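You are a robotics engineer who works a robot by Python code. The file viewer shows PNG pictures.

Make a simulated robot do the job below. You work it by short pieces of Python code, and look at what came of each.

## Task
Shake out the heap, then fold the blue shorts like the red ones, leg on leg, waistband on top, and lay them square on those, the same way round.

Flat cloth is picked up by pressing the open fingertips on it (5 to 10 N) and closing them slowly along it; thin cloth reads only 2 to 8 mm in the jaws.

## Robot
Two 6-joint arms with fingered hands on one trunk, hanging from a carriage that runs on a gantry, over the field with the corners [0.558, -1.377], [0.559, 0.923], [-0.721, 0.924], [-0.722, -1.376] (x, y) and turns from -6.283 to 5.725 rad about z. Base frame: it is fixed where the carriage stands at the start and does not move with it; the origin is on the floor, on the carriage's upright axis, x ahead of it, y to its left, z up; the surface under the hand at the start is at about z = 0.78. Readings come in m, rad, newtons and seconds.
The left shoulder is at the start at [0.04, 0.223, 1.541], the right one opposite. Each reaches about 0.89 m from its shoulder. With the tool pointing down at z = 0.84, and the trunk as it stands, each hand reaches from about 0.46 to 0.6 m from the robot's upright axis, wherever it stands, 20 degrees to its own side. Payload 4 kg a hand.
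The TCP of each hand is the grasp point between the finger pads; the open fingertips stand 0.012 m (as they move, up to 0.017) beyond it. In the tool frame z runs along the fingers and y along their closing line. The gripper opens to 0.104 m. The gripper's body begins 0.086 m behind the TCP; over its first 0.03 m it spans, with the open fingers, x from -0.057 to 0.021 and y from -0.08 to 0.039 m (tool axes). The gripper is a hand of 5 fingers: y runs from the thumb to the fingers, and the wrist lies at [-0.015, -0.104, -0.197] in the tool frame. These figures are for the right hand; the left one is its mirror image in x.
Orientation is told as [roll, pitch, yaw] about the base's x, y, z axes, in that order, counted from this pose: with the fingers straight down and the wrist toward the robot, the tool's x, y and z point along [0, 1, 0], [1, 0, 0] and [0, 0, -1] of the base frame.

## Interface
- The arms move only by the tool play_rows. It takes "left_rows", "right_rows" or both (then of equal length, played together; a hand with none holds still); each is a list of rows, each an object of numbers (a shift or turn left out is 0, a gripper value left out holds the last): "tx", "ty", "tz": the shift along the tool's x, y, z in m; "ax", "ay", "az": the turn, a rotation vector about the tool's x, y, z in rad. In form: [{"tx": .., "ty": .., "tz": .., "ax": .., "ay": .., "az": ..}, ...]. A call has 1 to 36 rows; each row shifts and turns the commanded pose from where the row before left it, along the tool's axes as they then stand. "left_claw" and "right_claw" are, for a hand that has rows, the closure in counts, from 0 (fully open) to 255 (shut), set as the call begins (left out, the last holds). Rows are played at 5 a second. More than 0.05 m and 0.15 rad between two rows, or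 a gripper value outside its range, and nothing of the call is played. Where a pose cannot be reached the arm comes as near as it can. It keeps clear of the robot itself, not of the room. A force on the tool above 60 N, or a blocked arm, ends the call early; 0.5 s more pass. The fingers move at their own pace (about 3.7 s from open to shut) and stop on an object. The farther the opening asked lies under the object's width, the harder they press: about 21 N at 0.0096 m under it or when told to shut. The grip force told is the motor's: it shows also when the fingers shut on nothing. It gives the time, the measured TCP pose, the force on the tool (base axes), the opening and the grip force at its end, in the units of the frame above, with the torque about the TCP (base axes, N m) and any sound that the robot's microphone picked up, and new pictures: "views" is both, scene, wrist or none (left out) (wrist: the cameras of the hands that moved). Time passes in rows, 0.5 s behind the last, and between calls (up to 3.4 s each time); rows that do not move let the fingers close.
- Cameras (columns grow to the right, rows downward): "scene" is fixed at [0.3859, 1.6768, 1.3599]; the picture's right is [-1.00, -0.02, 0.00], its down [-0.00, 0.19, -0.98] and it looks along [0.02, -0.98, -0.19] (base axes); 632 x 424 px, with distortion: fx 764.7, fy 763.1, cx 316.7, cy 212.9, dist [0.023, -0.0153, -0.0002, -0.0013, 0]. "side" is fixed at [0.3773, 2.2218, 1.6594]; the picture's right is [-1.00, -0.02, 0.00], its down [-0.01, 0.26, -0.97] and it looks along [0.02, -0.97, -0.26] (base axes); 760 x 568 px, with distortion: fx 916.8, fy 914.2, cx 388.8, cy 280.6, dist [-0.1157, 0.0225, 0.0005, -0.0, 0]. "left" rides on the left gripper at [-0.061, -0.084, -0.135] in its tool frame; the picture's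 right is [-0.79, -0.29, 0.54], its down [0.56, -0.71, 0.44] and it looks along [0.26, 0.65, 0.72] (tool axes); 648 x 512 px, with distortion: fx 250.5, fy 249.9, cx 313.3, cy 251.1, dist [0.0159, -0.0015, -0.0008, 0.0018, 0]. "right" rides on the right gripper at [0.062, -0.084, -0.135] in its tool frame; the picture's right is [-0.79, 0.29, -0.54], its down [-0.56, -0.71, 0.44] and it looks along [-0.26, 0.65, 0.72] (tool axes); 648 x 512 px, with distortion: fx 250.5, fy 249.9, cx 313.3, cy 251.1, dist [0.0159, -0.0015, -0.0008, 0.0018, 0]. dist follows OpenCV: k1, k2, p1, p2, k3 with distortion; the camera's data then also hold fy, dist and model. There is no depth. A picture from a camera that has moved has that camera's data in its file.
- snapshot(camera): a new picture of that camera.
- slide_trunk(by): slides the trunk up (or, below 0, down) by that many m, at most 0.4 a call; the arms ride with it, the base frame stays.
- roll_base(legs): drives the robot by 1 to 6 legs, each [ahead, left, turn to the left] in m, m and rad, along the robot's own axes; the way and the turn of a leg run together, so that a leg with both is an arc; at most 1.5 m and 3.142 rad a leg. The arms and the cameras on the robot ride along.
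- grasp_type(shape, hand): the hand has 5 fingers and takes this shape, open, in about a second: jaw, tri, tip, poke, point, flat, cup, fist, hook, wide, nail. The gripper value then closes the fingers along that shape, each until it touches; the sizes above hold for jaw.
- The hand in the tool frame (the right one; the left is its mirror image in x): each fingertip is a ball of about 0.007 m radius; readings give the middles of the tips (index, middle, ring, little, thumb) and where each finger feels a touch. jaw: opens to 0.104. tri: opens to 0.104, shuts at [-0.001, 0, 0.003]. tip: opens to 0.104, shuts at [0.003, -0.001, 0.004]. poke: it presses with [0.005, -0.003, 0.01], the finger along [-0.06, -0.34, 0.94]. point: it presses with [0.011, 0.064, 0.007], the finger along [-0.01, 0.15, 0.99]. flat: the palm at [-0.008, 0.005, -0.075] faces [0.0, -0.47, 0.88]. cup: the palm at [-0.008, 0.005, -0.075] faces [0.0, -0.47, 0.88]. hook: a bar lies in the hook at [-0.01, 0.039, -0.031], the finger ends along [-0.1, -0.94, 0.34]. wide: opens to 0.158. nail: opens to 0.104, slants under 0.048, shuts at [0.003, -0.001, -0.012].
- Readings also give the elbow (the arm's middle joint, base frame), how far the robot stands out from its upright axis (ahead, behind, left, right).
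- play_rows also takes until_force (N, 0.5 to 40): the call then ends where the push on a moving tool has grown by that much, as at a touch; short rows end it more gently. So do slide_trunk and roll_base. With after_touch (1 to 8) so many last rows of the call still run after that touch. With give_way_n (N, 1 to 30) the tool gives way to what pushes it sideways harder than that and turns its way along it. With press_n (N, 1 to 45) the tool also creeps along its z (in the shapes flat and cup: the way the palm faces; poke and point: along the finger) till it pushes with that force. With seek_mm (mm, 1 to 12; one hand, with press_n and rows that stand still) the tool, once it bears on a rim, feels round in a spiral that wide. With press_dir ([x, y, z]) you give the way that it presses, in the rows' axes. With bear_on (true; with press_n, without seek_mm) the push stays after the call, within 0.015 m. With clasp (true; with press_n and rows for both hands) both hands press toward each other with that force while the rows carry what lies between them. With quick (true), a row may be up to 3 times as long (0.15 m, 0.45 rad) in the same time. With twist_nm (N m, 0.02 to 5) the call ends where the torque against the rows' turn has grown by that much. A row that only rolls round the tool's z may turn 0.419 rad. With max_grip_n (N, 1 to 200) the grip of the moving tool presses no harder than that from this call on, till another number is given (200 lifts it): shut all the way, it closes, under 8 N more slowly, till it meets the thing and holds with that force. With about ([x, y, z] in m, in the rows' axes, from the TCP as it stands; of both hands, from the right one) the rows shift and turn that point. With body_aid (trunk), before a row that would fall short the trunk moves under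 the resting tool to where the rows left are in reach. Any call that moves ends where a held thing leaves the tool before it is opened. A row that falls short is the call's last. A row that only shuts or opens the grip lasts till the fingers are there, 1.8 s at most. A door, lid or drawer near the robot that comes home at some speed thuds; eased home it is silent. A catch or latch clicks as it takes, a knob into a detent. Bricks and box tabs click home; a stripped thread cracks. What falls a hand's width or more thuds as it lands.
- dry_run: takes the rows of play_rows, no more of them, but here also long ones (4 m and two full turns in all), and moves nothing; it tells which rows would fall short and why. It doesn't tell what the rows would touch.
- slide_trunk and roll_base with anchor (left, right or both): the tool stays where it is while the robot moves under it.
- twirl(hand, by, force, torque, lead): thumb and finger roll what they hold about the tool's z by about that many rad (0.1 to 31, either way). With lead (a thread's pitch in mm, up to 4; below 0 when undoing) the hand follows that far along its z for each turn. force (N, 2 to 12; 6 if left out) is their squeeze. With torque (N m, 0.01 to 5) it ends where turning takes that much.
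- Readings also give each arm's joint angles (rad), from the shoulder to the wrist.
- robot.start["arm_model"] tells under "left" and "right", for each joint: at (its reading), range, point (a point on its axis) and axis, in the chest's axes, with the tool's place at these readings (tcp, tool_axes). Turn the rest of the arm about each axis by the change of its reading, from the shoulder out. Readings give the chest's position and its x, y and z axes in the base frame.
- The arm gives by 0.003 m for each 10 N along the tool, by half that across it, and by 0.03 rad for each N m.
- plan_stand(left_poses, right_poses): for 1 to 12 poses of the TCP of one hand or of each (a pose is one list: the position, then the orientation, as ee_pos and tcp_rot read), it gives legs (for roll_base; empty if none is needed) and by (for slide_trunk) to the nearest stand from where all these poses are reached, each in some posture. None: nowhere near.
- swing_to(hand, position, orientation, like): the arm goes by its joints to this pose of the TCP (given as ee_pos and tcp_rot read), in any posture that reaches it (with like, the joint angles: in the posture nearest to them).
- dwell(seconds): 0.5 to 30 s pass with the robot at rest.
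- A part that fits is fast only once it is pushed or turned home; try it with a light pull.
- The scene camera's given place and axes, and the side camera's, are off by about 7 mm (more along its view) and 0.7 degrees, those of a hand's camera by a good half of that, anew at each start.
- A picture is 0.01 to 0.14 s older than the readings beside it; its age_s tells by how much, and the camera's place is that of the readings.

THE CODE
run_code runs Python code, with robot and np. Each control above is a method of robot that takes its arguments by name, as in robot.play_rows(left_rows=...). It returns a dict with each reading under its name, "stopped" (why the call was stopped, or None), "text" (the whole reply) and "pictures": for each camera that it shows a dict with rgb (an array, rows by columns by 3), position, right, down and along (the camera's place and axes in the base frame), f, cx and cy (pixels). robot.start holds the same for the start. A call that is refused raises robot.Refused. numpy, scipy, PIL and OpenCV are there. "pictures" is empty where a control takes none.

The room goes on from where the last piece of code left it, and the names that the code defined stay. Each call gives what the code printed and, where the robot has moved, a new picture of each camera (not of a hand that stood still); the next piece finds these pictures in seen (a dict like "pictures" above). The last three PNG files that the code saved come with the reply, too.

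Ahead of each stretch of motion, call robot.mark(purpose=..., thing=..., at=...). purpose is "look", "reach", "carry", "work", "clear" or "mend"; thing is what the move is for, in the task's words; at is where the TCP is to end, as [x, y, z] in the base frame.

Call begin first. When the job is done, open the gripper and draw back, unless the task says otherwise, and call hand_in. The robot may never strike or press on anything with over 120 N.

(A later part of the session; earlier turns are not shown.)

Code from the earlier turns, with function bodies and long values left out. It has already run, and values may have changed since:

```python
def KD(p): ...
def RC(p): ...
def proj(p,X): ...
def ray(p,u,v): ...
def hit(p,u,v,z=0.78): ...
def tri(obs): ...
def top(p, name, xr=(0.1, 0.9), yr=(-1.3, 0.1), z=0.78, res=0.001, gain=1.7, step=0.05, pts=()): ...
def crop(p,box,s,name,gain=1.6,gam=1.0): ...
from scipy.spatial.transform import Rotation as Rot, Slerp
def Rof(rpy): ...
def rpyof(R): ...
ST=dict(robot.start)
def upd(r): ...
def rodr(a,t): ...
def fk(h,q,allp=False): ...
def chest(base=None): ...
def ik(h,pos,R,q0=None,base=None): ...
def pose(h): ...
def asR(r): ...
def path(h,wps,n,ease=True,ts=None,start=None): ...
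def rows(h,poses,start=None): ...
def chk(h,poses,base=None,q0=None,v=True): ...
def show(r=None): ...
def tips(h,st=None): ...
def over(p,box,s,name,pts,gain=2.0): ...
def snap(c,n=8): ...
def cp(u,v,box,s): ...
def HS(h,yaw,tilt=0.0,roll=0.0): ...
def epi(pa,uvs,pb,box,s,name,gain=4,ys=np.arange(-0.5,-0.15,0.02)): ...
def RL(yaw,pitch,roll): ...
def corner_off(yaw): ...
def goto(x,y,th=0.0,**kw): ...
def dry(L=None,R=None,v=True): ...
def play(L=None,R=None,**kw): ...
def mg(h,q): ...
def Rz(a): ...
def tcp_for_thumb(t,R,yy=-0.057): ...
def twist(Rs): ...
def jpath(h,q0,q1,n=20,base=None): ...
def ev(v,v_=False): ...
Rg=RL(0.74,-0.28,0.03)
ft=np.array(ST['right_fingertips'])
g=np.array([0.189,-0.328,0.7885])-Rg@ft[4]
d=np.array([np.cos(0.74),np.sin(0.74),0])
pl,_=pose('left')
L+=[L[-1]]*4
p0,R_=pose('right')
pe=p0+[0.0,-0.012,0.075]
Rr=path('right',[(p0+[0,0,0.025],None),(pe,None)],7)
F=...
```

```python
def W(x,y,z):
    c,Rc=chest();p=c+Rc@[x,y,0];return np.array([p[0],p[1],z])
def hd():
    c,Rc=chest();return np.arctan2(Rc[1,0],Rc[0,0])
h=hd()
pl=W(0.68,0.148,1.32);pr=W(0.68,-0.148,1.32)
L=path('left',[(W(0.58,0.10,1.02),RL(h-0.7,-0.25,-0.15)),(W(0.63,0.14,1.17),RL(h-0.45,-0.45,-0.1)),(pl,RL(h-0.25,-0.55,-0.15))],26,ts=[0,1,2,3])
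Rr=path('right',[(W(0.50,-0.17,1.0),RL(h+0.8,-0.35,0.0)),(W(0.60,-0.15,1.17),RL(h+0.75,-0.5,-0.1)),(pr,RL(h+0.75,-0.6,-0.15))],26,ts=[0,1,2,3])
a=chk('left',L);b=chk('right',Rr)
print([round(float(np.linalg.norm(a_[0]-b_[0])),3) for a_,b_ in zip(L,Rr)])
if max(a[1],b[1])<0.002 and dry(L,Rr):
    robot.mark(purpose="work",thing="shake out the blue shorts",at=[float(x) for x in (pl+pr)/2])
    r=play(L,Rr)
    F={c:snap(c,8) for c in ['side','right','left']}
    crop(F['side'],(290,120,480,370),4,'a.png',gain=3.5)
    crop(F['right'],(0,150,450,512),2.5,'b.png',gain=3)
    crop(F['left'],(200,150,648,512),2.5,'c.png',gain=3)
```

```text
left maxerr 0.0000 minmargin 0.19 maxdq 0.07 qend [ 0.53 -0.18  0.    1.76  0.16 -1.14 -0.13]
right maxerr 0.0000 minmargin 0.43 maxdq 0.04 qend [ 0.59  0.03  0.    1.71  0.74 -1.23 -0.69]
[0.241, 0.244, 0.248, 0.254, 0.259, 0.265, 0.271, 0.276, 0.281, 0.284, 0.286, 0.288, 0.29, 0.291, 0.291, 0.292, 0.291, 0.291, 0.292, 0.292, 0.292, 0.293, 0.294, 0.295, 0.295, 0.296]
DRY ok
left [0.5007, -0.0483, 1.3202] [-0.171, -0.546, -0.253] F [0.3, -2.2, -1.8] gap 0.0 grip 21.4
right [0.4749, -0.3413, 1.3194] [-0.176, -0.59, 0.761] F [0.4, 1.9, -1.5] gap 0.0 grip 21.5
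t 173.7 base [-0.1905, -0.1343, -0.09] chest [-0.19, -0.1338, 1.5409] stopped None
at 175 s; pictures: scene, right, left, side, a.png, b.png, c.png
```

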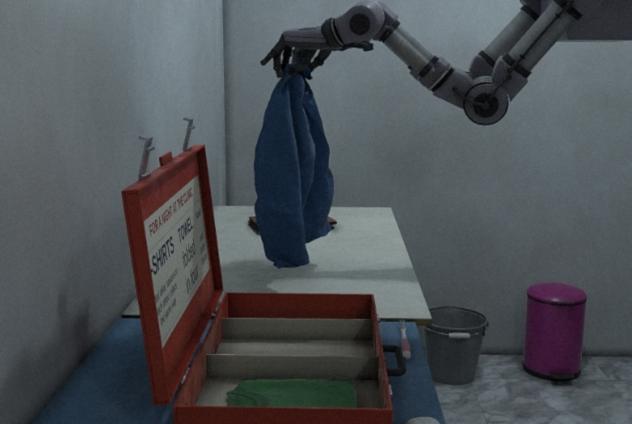

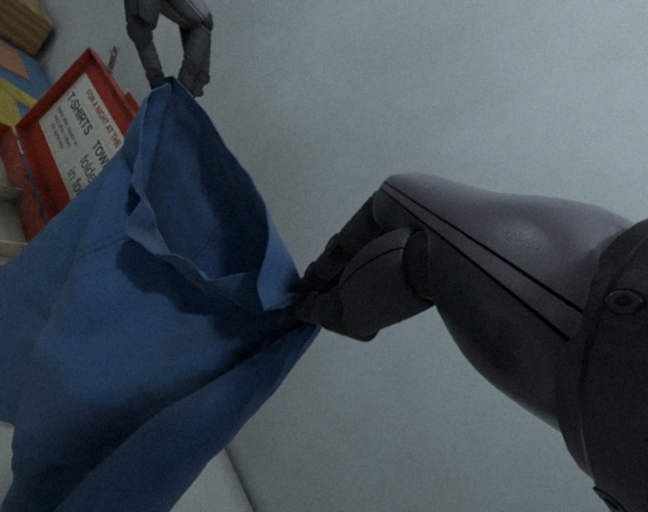

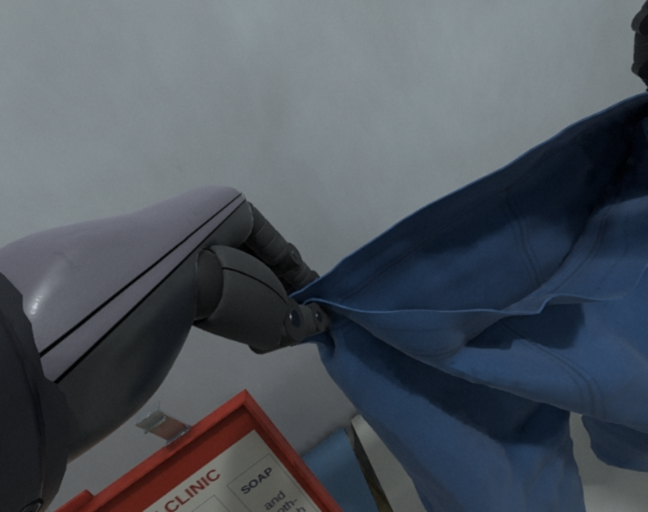

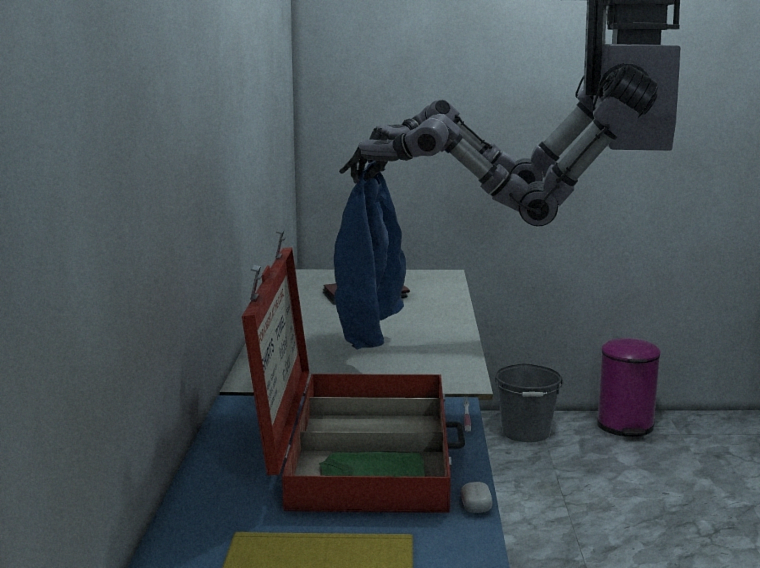

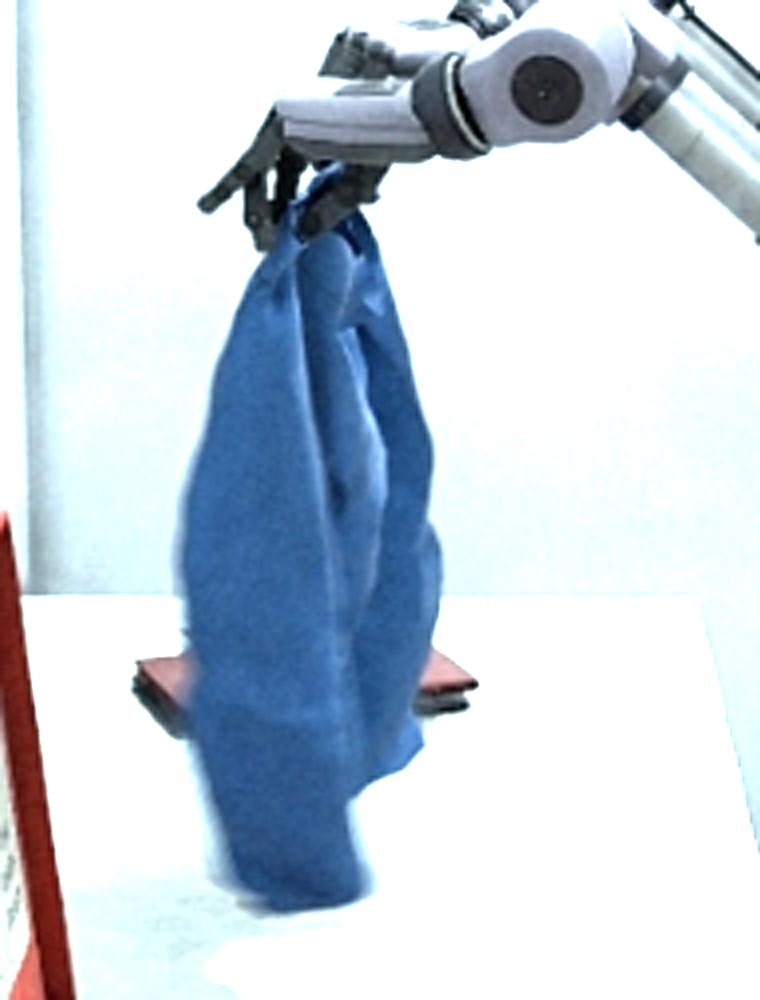

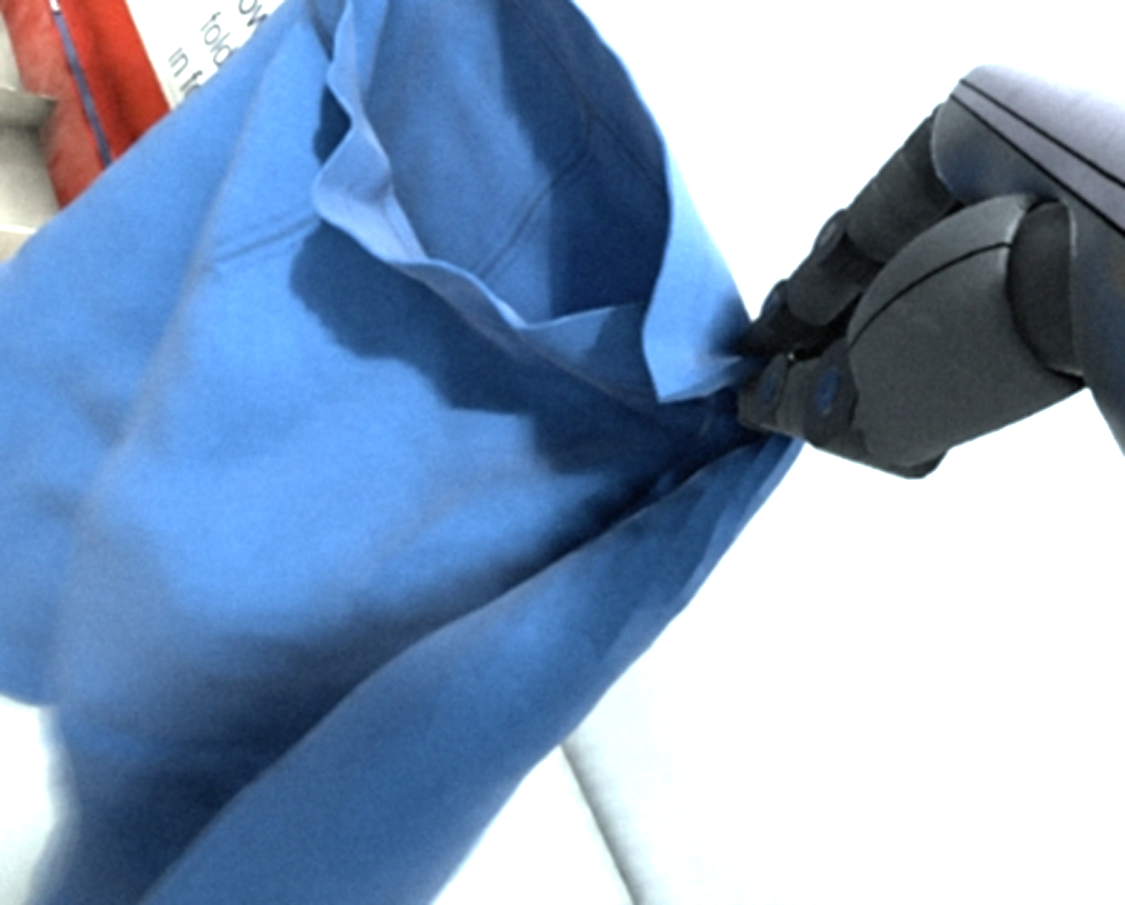

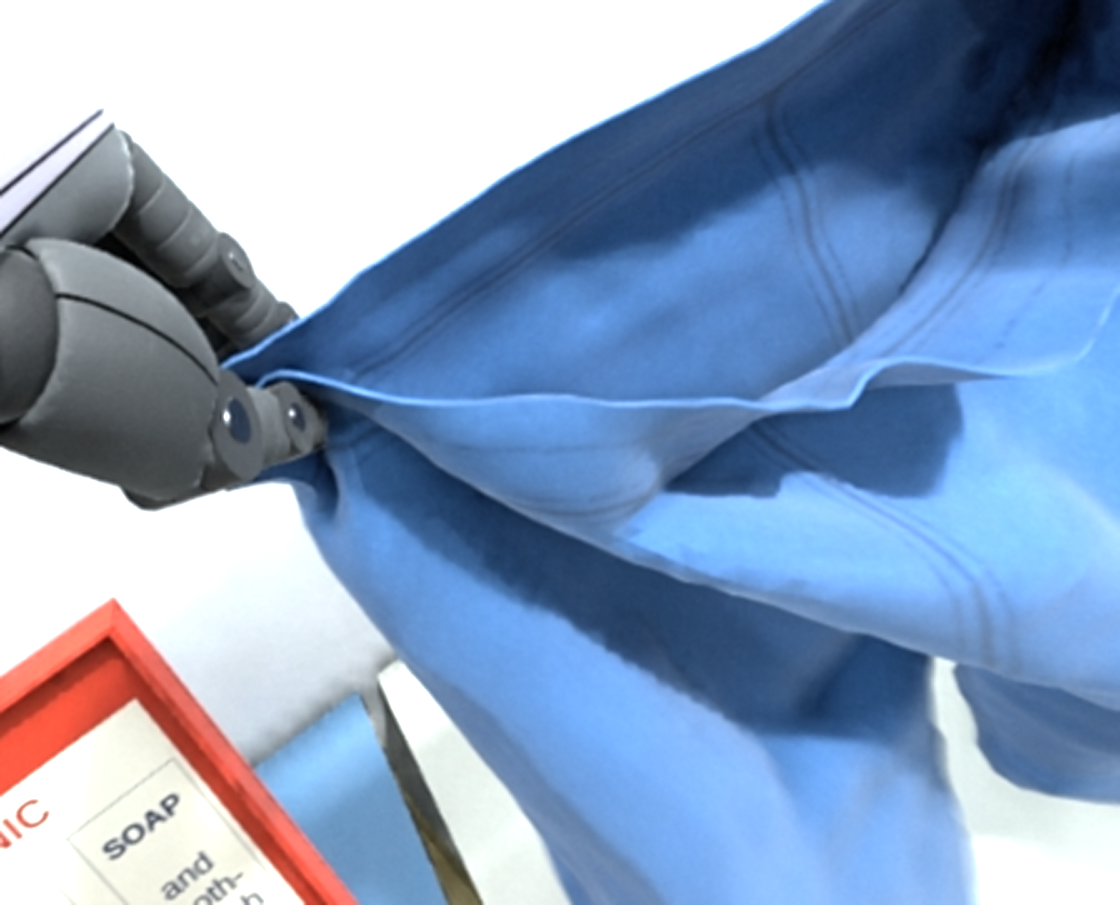

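```python
robot.mark(purpose="work",thing="shake out the blue shorts",at=[0.62,-0.335,1.33])
r=goto(-0.055,-0.335,0.0)
h=hd();print(h)
pl,Rl=pose('left');pr,Rr_=pose('right')
Rl2=RL(h-0.3,-0.35,-0.2);Rr2=RL(h+0.85,-0.45,-0.1)
offs=[(0,0.03),(-0.01,0.06),(0.0,0.06),(0.03,-0.02),(0.03,-0.02),(-0.02,0.06),(-0.02,0.06),(0.03,-0.02),(0.03,-0.02),(-0.02,0.06),(-0.02,0.06),(0.02,-0.01),(0.02,-0.01),(0.02,0.0),(0.02,0.0)]
sl=Slerp([0,1],Rot.from_matrix([Rl,Rl2]));sr=Slerp([0,1],Rot.from_matrix([Rr_,Rr2]))
L=[(pl+[dx,-0.002,dz],sl(min(1,(i+1)/3)).as_matrix()) for i,(dx,dz) in enumerate(offs)]
Rr=[(pr+[dx,0.002,dz],sr(min(1,(i+1)/3)).as_matrix()) for i,(dx,dz) in enumerate(offs)]
a=chk('left',L);b=chk('right',Rr)
if max(a[1],b[1])<0.002 and dry(L,Rr):
    r=play(L,Rr,quick=True)
    F={c:snap(c,15) for c in ['scene','side','right','left']}
    F={c:snap(c,8) for c in ['side','right','left']}
    crop(F['side'],(240,110,430,360),4,'a.png',gain=3.5)
    crop(F['right'],(0,0,450,512),2,'b.png',gain=3)
    crop(F['left'],(200,100,648,512),2.3,'c.png',gain=3)
```

```text
left [0.6331, -0.1782, 1.3199] [-0.171, -0.546, -0.161] F [0.3, -2.3, -1.8] gap 0.0 grip 21.5
right [0.6348, -0.4722, 1.3189] [-0.178, -0.59, 0.855] F [0.0, 2.1, -1.2] gap 0.0 grip 20.6
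t 176.5 base [-0.0474, -0.329, 0.004] chest [-0.0465, -0.3275, 1.5409] stopped None
0.002199996450676974
left maxerr 0.0000 minmargin 0.23 maxdq 0.28 qend [ 0.71 -0.12  0.    1.57  0.25 -1.33 -0.09]
right maxerr 0.0000 minmargin 0.43 maxdq 0.30 qend [ 0.76  0.03  0.    1.49  0.73 -1.37 -0.72]
DRY ok
left [0.6534, -0.1801, 1.3203] [-0.211, -0.344, -0.229] F [0.0, -1.0, -1.7] gap 0.0 grip 20.7
right [0.6554, -0.4704, 1.3188] [-0.11, -0.45, 0.899] F [0.3, 0.9, -1.3] gap 0.0 grip 20.8
t 180.9 base [-0.0471, -0.3295, 0.004] chest [-0.0462, -0.3279, 1.5409] stopped None
at 184 s; pictures: scene, right, left, side, a.png, b.png, c.png
```

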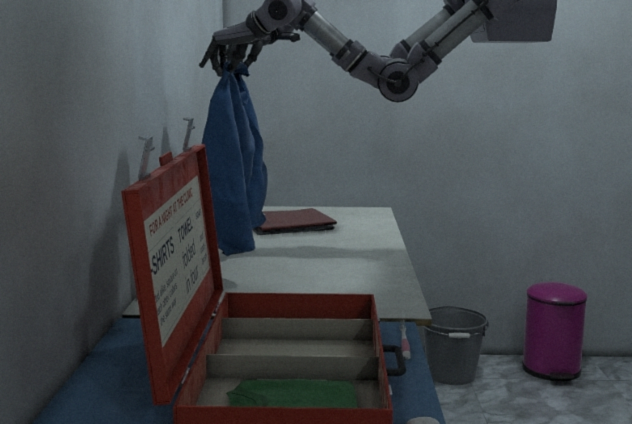

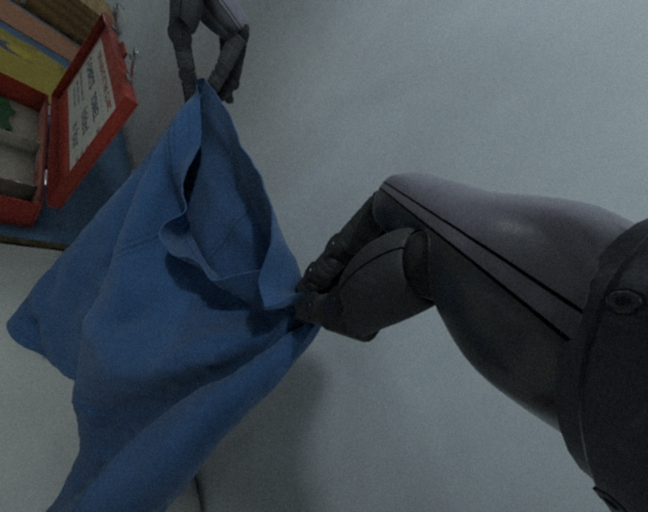

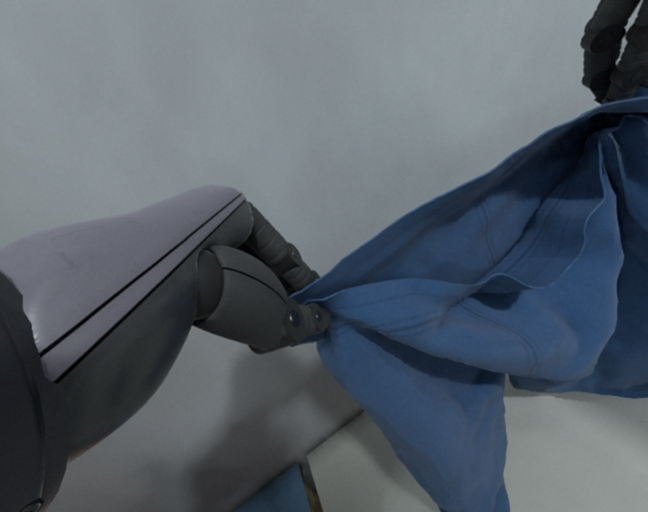

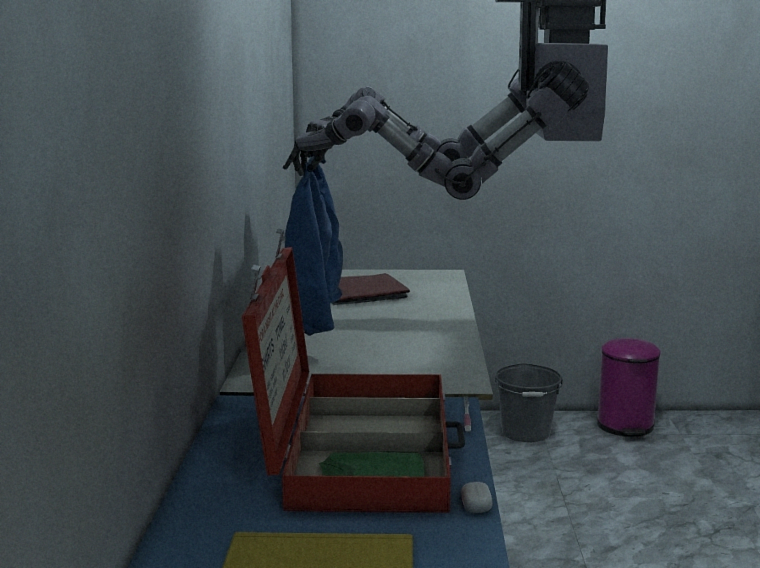

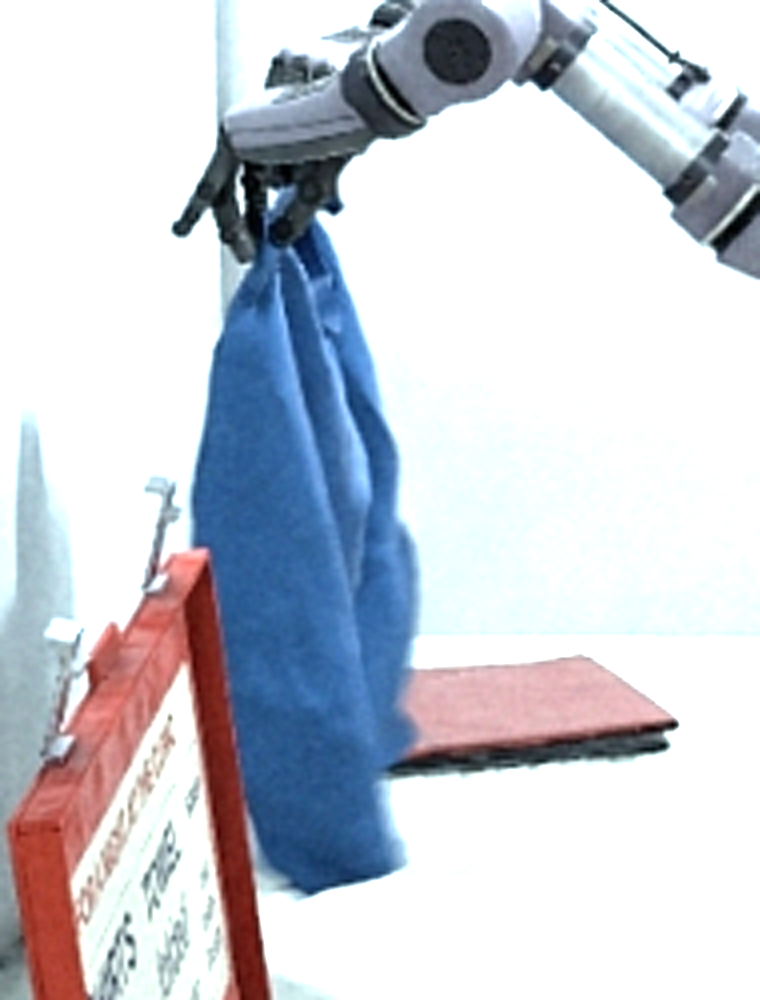

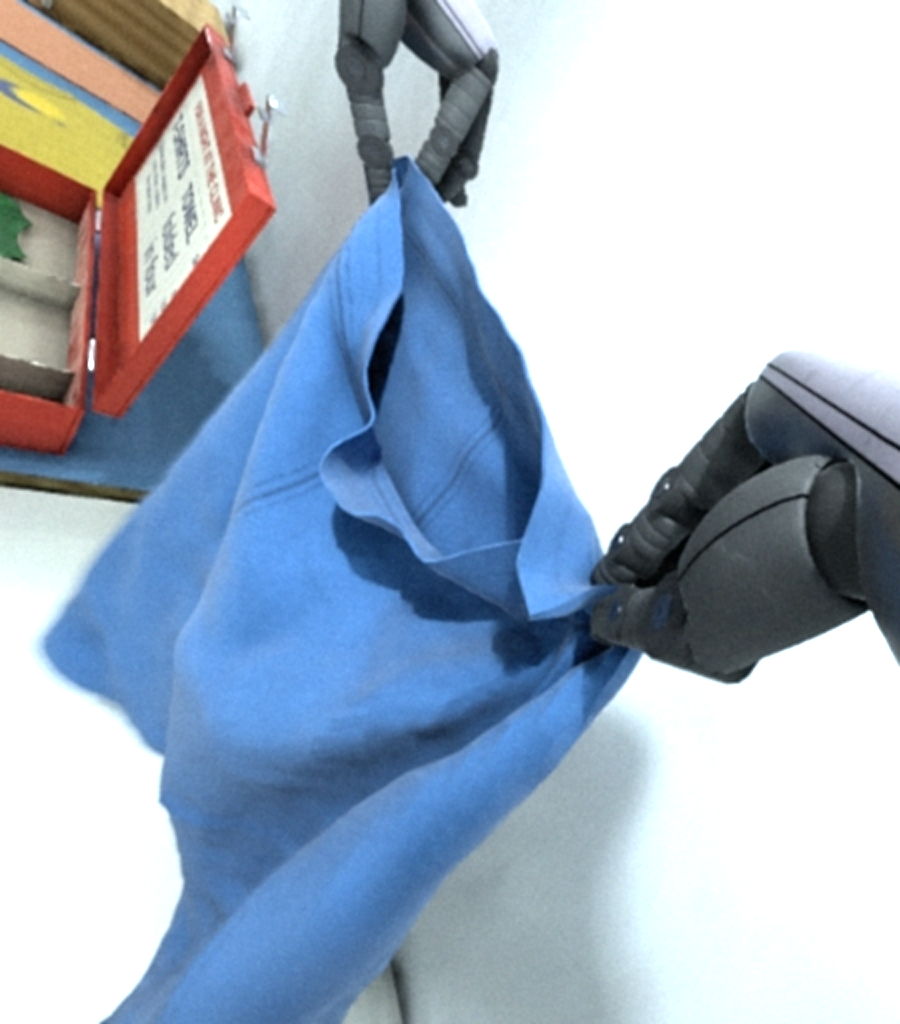

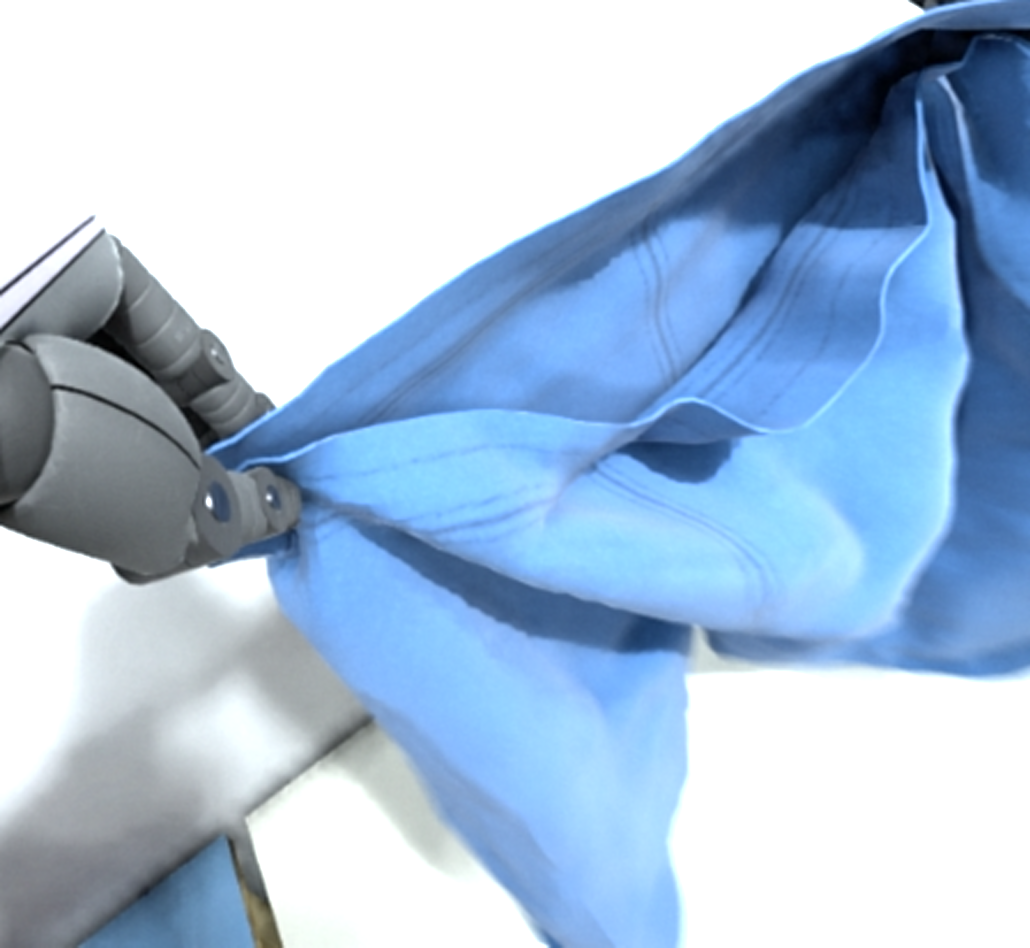

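```python
for x in [0.66,0.70]:
  for yaw,pit,rol in [(-0.9,-0.3,0.0),(-1.2,-0.3,0.2),(-1.2,-0.1,0.3),(-1.0,0.0,0.1),(-1.0,0.0,-0.2)]:
    q,e,m=ik('left',[x,-0.19,1.29],RL(yaw,pit,rol));print('L',x,yaw,pit,rol,q,'%.3f %.2f'%(e,mg('left',q)))
  for yaw,pit,rol in [(1.4,-0.4,-0.3),(1.7,-0.4,-0.5),(1.7,-0.2,-0.6),(1.5,-0.2,-0.3)]:
    q,e,m=ik('right',[x,-0.485,1.29],RL(yaw,pit,rol));print('R',x,yaw,pit,rol,q,'%.3f %.2f'%(e,mg('right',q)))
F={c:snap(c,10) for c in ['side','right','left']}
print(tri([(F['side'],*cp(400,865,(240,110),4)),(F['right'],22,322)]))
```

```text
L 0.66 -0.9 -0.3 0.0 [ 0.867 -0.003  0.     1.27   0.692 -1.459 -0.729] 0.000 0.40
L 0.66 -1.2 -0.3 0.2 [ 0.913  0.023  0.     1.194  0.819 -1.525 -1.1  ] 0.000 0.42
L 0.66 -1.2 -0.1 0.3 [ 0.913 -0.08   0.     1.242  0.512 -1.571 -1.113] 0.000 0.32
L 0.66 -1.0 0.0 0.1 [ 1.014 -0.109  0.     1.07   0.39  -1.598 -0.848] 0.000 0.29
L 0.66 -1.0 0.0 -0.2 [ 1.285 -0.032  0.     0.523  0.618 -1.553 -0.835] 0.000 0.13
R 0.66 1.4 -0.4 -0.3 [ 0.965  0.127  0.     1.048  1.088 -1.563 -1.398] 0.000 0.44
R 0.66 1.7 -0.4 -0.5 [ 1.108  0.145  0.     0.748  1.191 -1.668 -1.859] 0.000 0.27
R 0.66 1.7 -0.2 -0.6 [ 0.93   0.098  0.     1.149  0.999 -1.628 -1.733] 0.000 0.38
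R 0.66 1.5 -0.2 -0.3 [ 1.03   0.059  0.     1.004  0.872 -1.654 -1.426] 0.000 0.35
L 0.7 -0.9 -0.3 0.0 [ 1.021 -0.001  0.     0.968  0.71  -1.347 -0.825] 0.000 0.40
L 0.7 -1.2 -0.3 0.2 [ 1.091  0.021  0.     0.843  0.829 -1.409 -1.23 ] 0.000 0.33
L 0.7 -1.2 -0.1 0.3 [ 1.065 -0.069  0.     0.937  0.533 -1.436 -1.185] 0.000 0.33
L 0.7 -1.0 0.0 0.1 [ 1.211 -0.094  0.     0.669  0.419 -1.407 -0.924] 0.000 0.22
L 0.7 -1.0 0.0 -0.2 [ 1.396 -0.034  0.     0.297  0.618 -1.401 -0.905] 0.029 -0.00
R 0.7 1.4 -0.4 -0.3 [ 1.295  0.108  0.     0.392  1.07  -1.417 -1.694] 0.000 0.05
R 0.7 1.7 -0.4 -0.5 [ 1.304  0.125  0.     0.364  1.139 -1.55  -2.041] 0.022 0.04
R 0.7 1.7 -0.2 -0.6 [ 1.135  0.083  0.     0.744  0.976 -1.523 -1.904] 0.000 0.27
R 0.7 1.5 -0.2 -0.3 [ 1.36   0.05   0.     0.332  0.858 -1.429 -1.689] 0.002 0.02
(array([ 0.586, -0.211,  0.879]), [array([-5.8, -1. ]), array([-17.1,   1.9])])
at 189 s; pictures: none, as the robot has not moved
```

```python
show()
pl=[0.69,-0.197,1.305];pr=[0.69,-0.480,1.305]
L=path('left',[(pl,RL(-1.05,0.0,0.15))],12);Rr=path('right',[(pr,RL(1.62,-0.2,-0.5))],12)
a=chk('left',L);b=chk('right',Rr)
if max(a[1],b[1])<0.002 and dry(L,Rr):
    robot.mark(purpose="work",thing="spread the blue shorts on the table",at=[0.69,-0.338,1.305])
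    r=play(L,Rr)
    F={c:snap(c,15) for c in ['scene','side','right','left']}
    F={c:snap(c,8) for c in ['side','right','left']}
    crop(F['side'],(230,110,420,360),4,'a.png',gain=3.5)
    crop(F['right'],(0,0,500,512),2,'b.png',gain=3)
    crop(F['left'],(150,0,648,512),2,'c.png',gain=3)
```

```text
left [0.6534, -0.1801, 1.3203] [-0.211, -0.344, -0.229] F [0.0, -1.0, -1.7] gap 0.0 grip 20.7
right [0.6554, -0.4704, 1.3188] [-0.11, -0.45, 0.899] F [0.3, 0.9, -1.3] gap 0.0 grip 20.8
t 180.9 base [-0.0471, -0.3295, 0.004] chest [-0.0462, -0.3279, 1.5409] stopped None
left maxerr 0.0000 minmargin 0.29 maxdq 0.09 qend [ 1.14 -0.12  0.    0.85  0.39 -1.5  -0.94]
right maxerr 0.0000 minmargin 0.43 maxdq 0.10 qend [ 1.1   0.06  0.    0.87  0.92 -1.57 -1.69]
DRY ok
left [0.6901, -0.1974, 1.3053] [0.145, -0.002, -1.045] F [0.0, -0.6, -1.6] gap 0.0 grip 20.8
right [0.6895, -0.4808, 1.3053] [-0.506, -0.171, 1.717] F [0.1, 0.3, -1.5] gap 0.0 grip 20.5
t 195.1 base [-0.0471, -0.3295, 0.004] chest [-0.0462, -0.328, 1.5409] stopped None
at 198 s; pictures: scene, right, left, side, a.png, b.png, c.png
```

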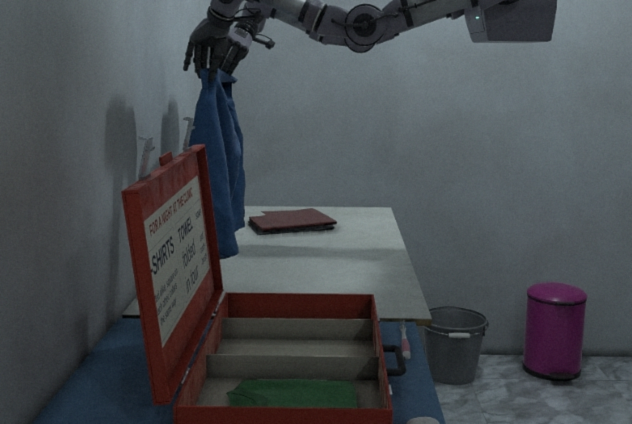

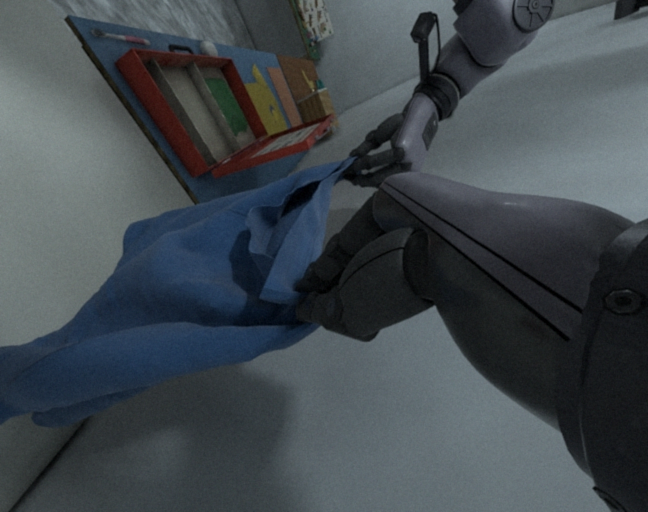

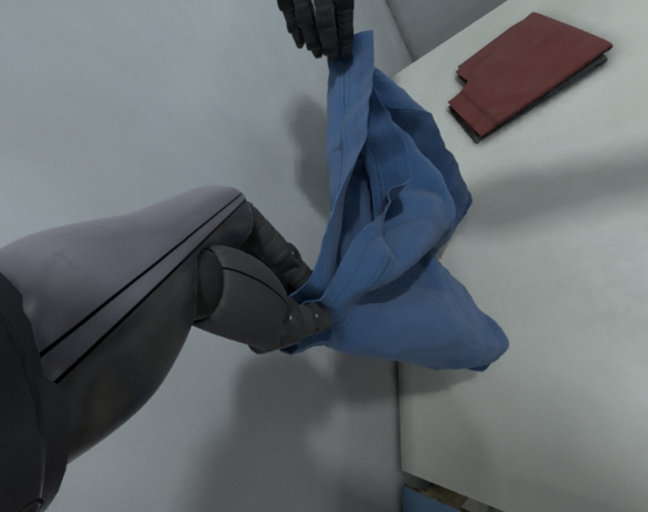

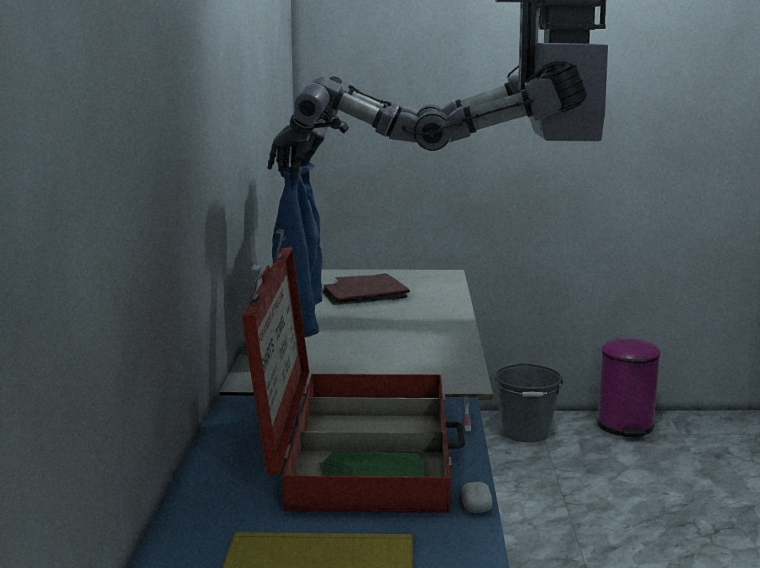

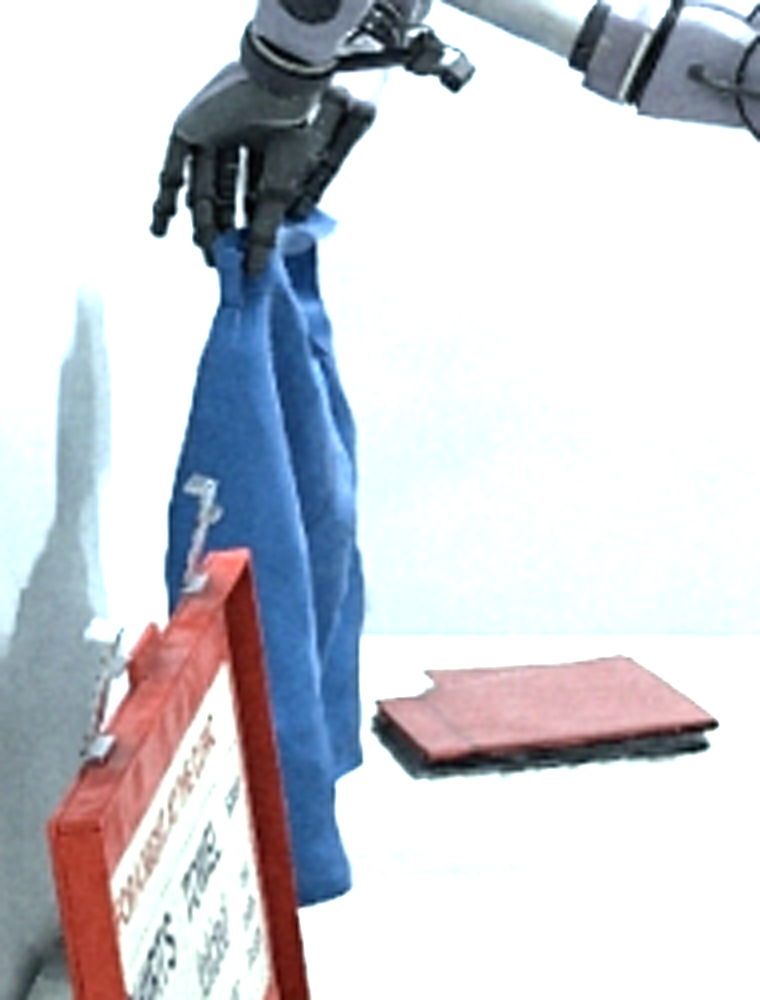

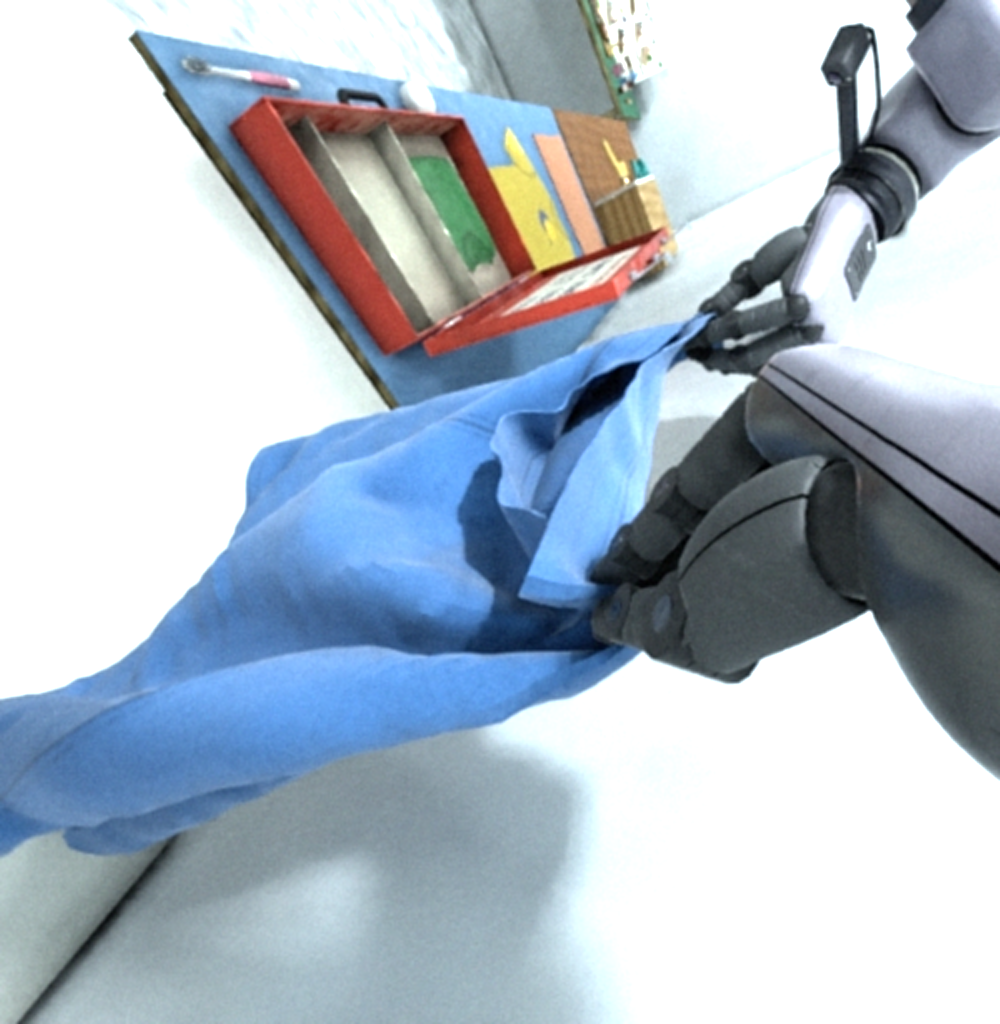

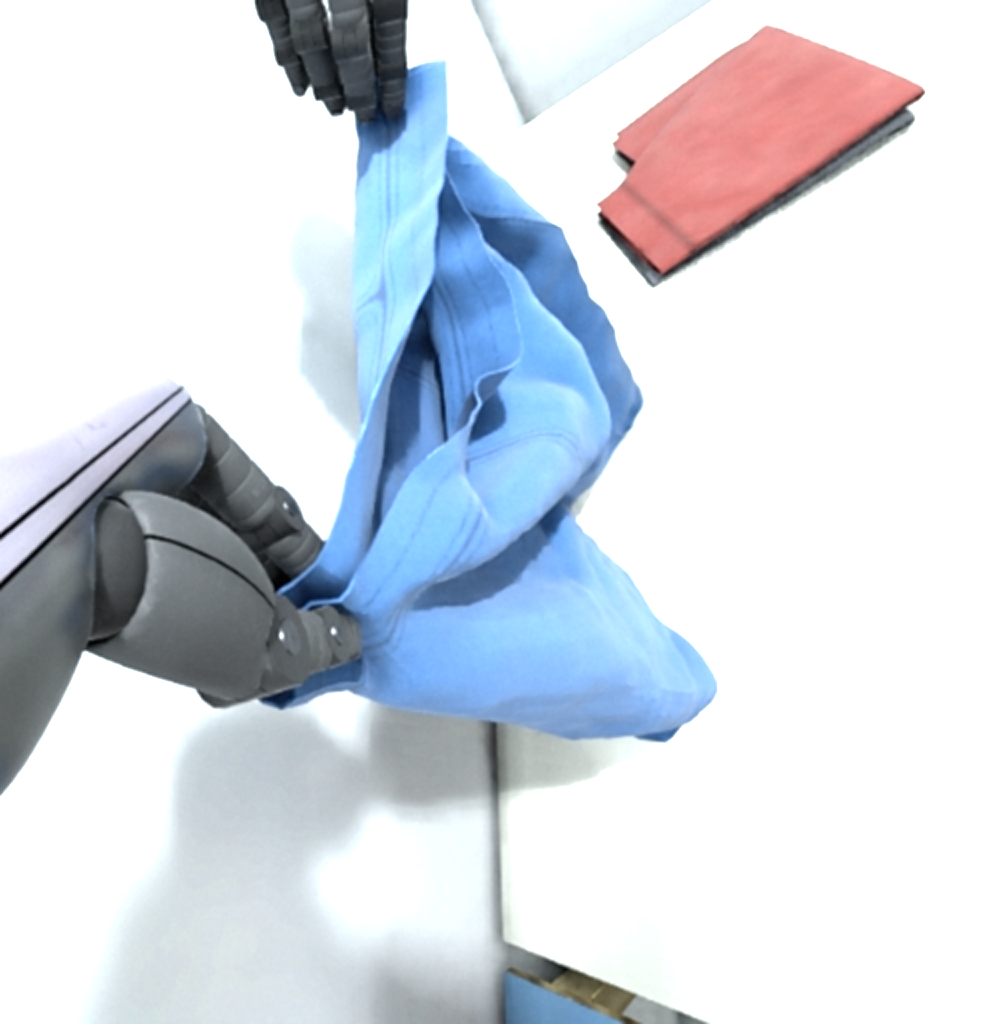

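```python
show()
xs=[0.685,0.56,0.42,0.295];zs=[1.265,1.15,1.02,0.905]
ys=[-0.338,-0.338,-0.335,-0.330]
RLs=[RL(-1.05,0.0,0.15),RL(-1.0,-0.05,0.1),RL(-0.85,-0.15,0.0),RL(-0.7,-0.25,-0.05)]
RRs=[RL(1.62,-0.2,-0.5),RL(1.58,-0.2,-0.4),RL(1.55,-0.2,-0.25),RL(1.5,-0.2,-0.1)]
hw=[0.142,0.143,0.144,0.145]
ts=[0,0.05,0.22,0.41,0.58]
L=path('left',[([x,y+w,z],R) for x,y,z,w,R in zip(xs,ys,zs,hw,RLs)],22,ts=ts)
Rr=path('right',[([x,y-w,z],R) for x,y,z,w,R in zip(xs,ys,zs,hw,RRs)],22,ts=ts)
a=chk('left',L);b=chk('right',Rr)
if max(a[1],b[1])<0.002 and dry(L,Rr):
    robot.mark(purpose="work",thing="spread the blue shorts on the table",at=[0.295,-0.33,0.905])
    r=play(L,Rr)
    F={c:snap(c,10) for c in ['side','right','left']}
    crop(F['side'],(270,230,500,380),5,'a.png',gain=3)
    top(F['side'],'b.png',xr=(0.15,0.85),yr=(-0.75,0.05),z=0.79,res=0.0008,gain=2.5)
```

```text
left [0.6901, -0.1974, 1.3053] [0.145, -0.002, -1.045] F [0.0, -0.6, -1.6] gap 0.0 grip 20.8
right [0.6895, -0.4808, 1.3053] [-0.506, -0.171, 1.717] F [0.1, 0.3, -1.5] gap 0.0 grip 20.5
t 195.1 base [-0.0471, -0.3295, 0.004] chest [-0.0462, -0.328, 1.5409] stopped None
left maxerr 0.0000 minmargin 0.27 maxdq 0.14 qend [-0.34 -0.03  0.    1.7   0.79 -0.81 -1.09]
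right maxerr 0.0000 minmargin 0.41 maxdq 0.13 qend [-0.11  0.07  0.    1.55  0.93 -1.36 -1.7 ]
DRY ok
left [0.2964, -0.1832, 0.9041] [-0.051, -0.25, -0.689] F [0.4, -0.8, -1.1] gap 0.0 grip 21.4
right [0.2954, -0.4735, 0.9046] [-0.105, -0.202, 1.525] F [0.4, 1.0, -0.2] gap 0.0 grip 20.9
t 203.0 base [-0.0471, -0.3295, 0.004] chest [-0.046, -0.328, 1.5409] stopped None
at 203 s; pictures: scene, right, left, side, a.png, b.png
```

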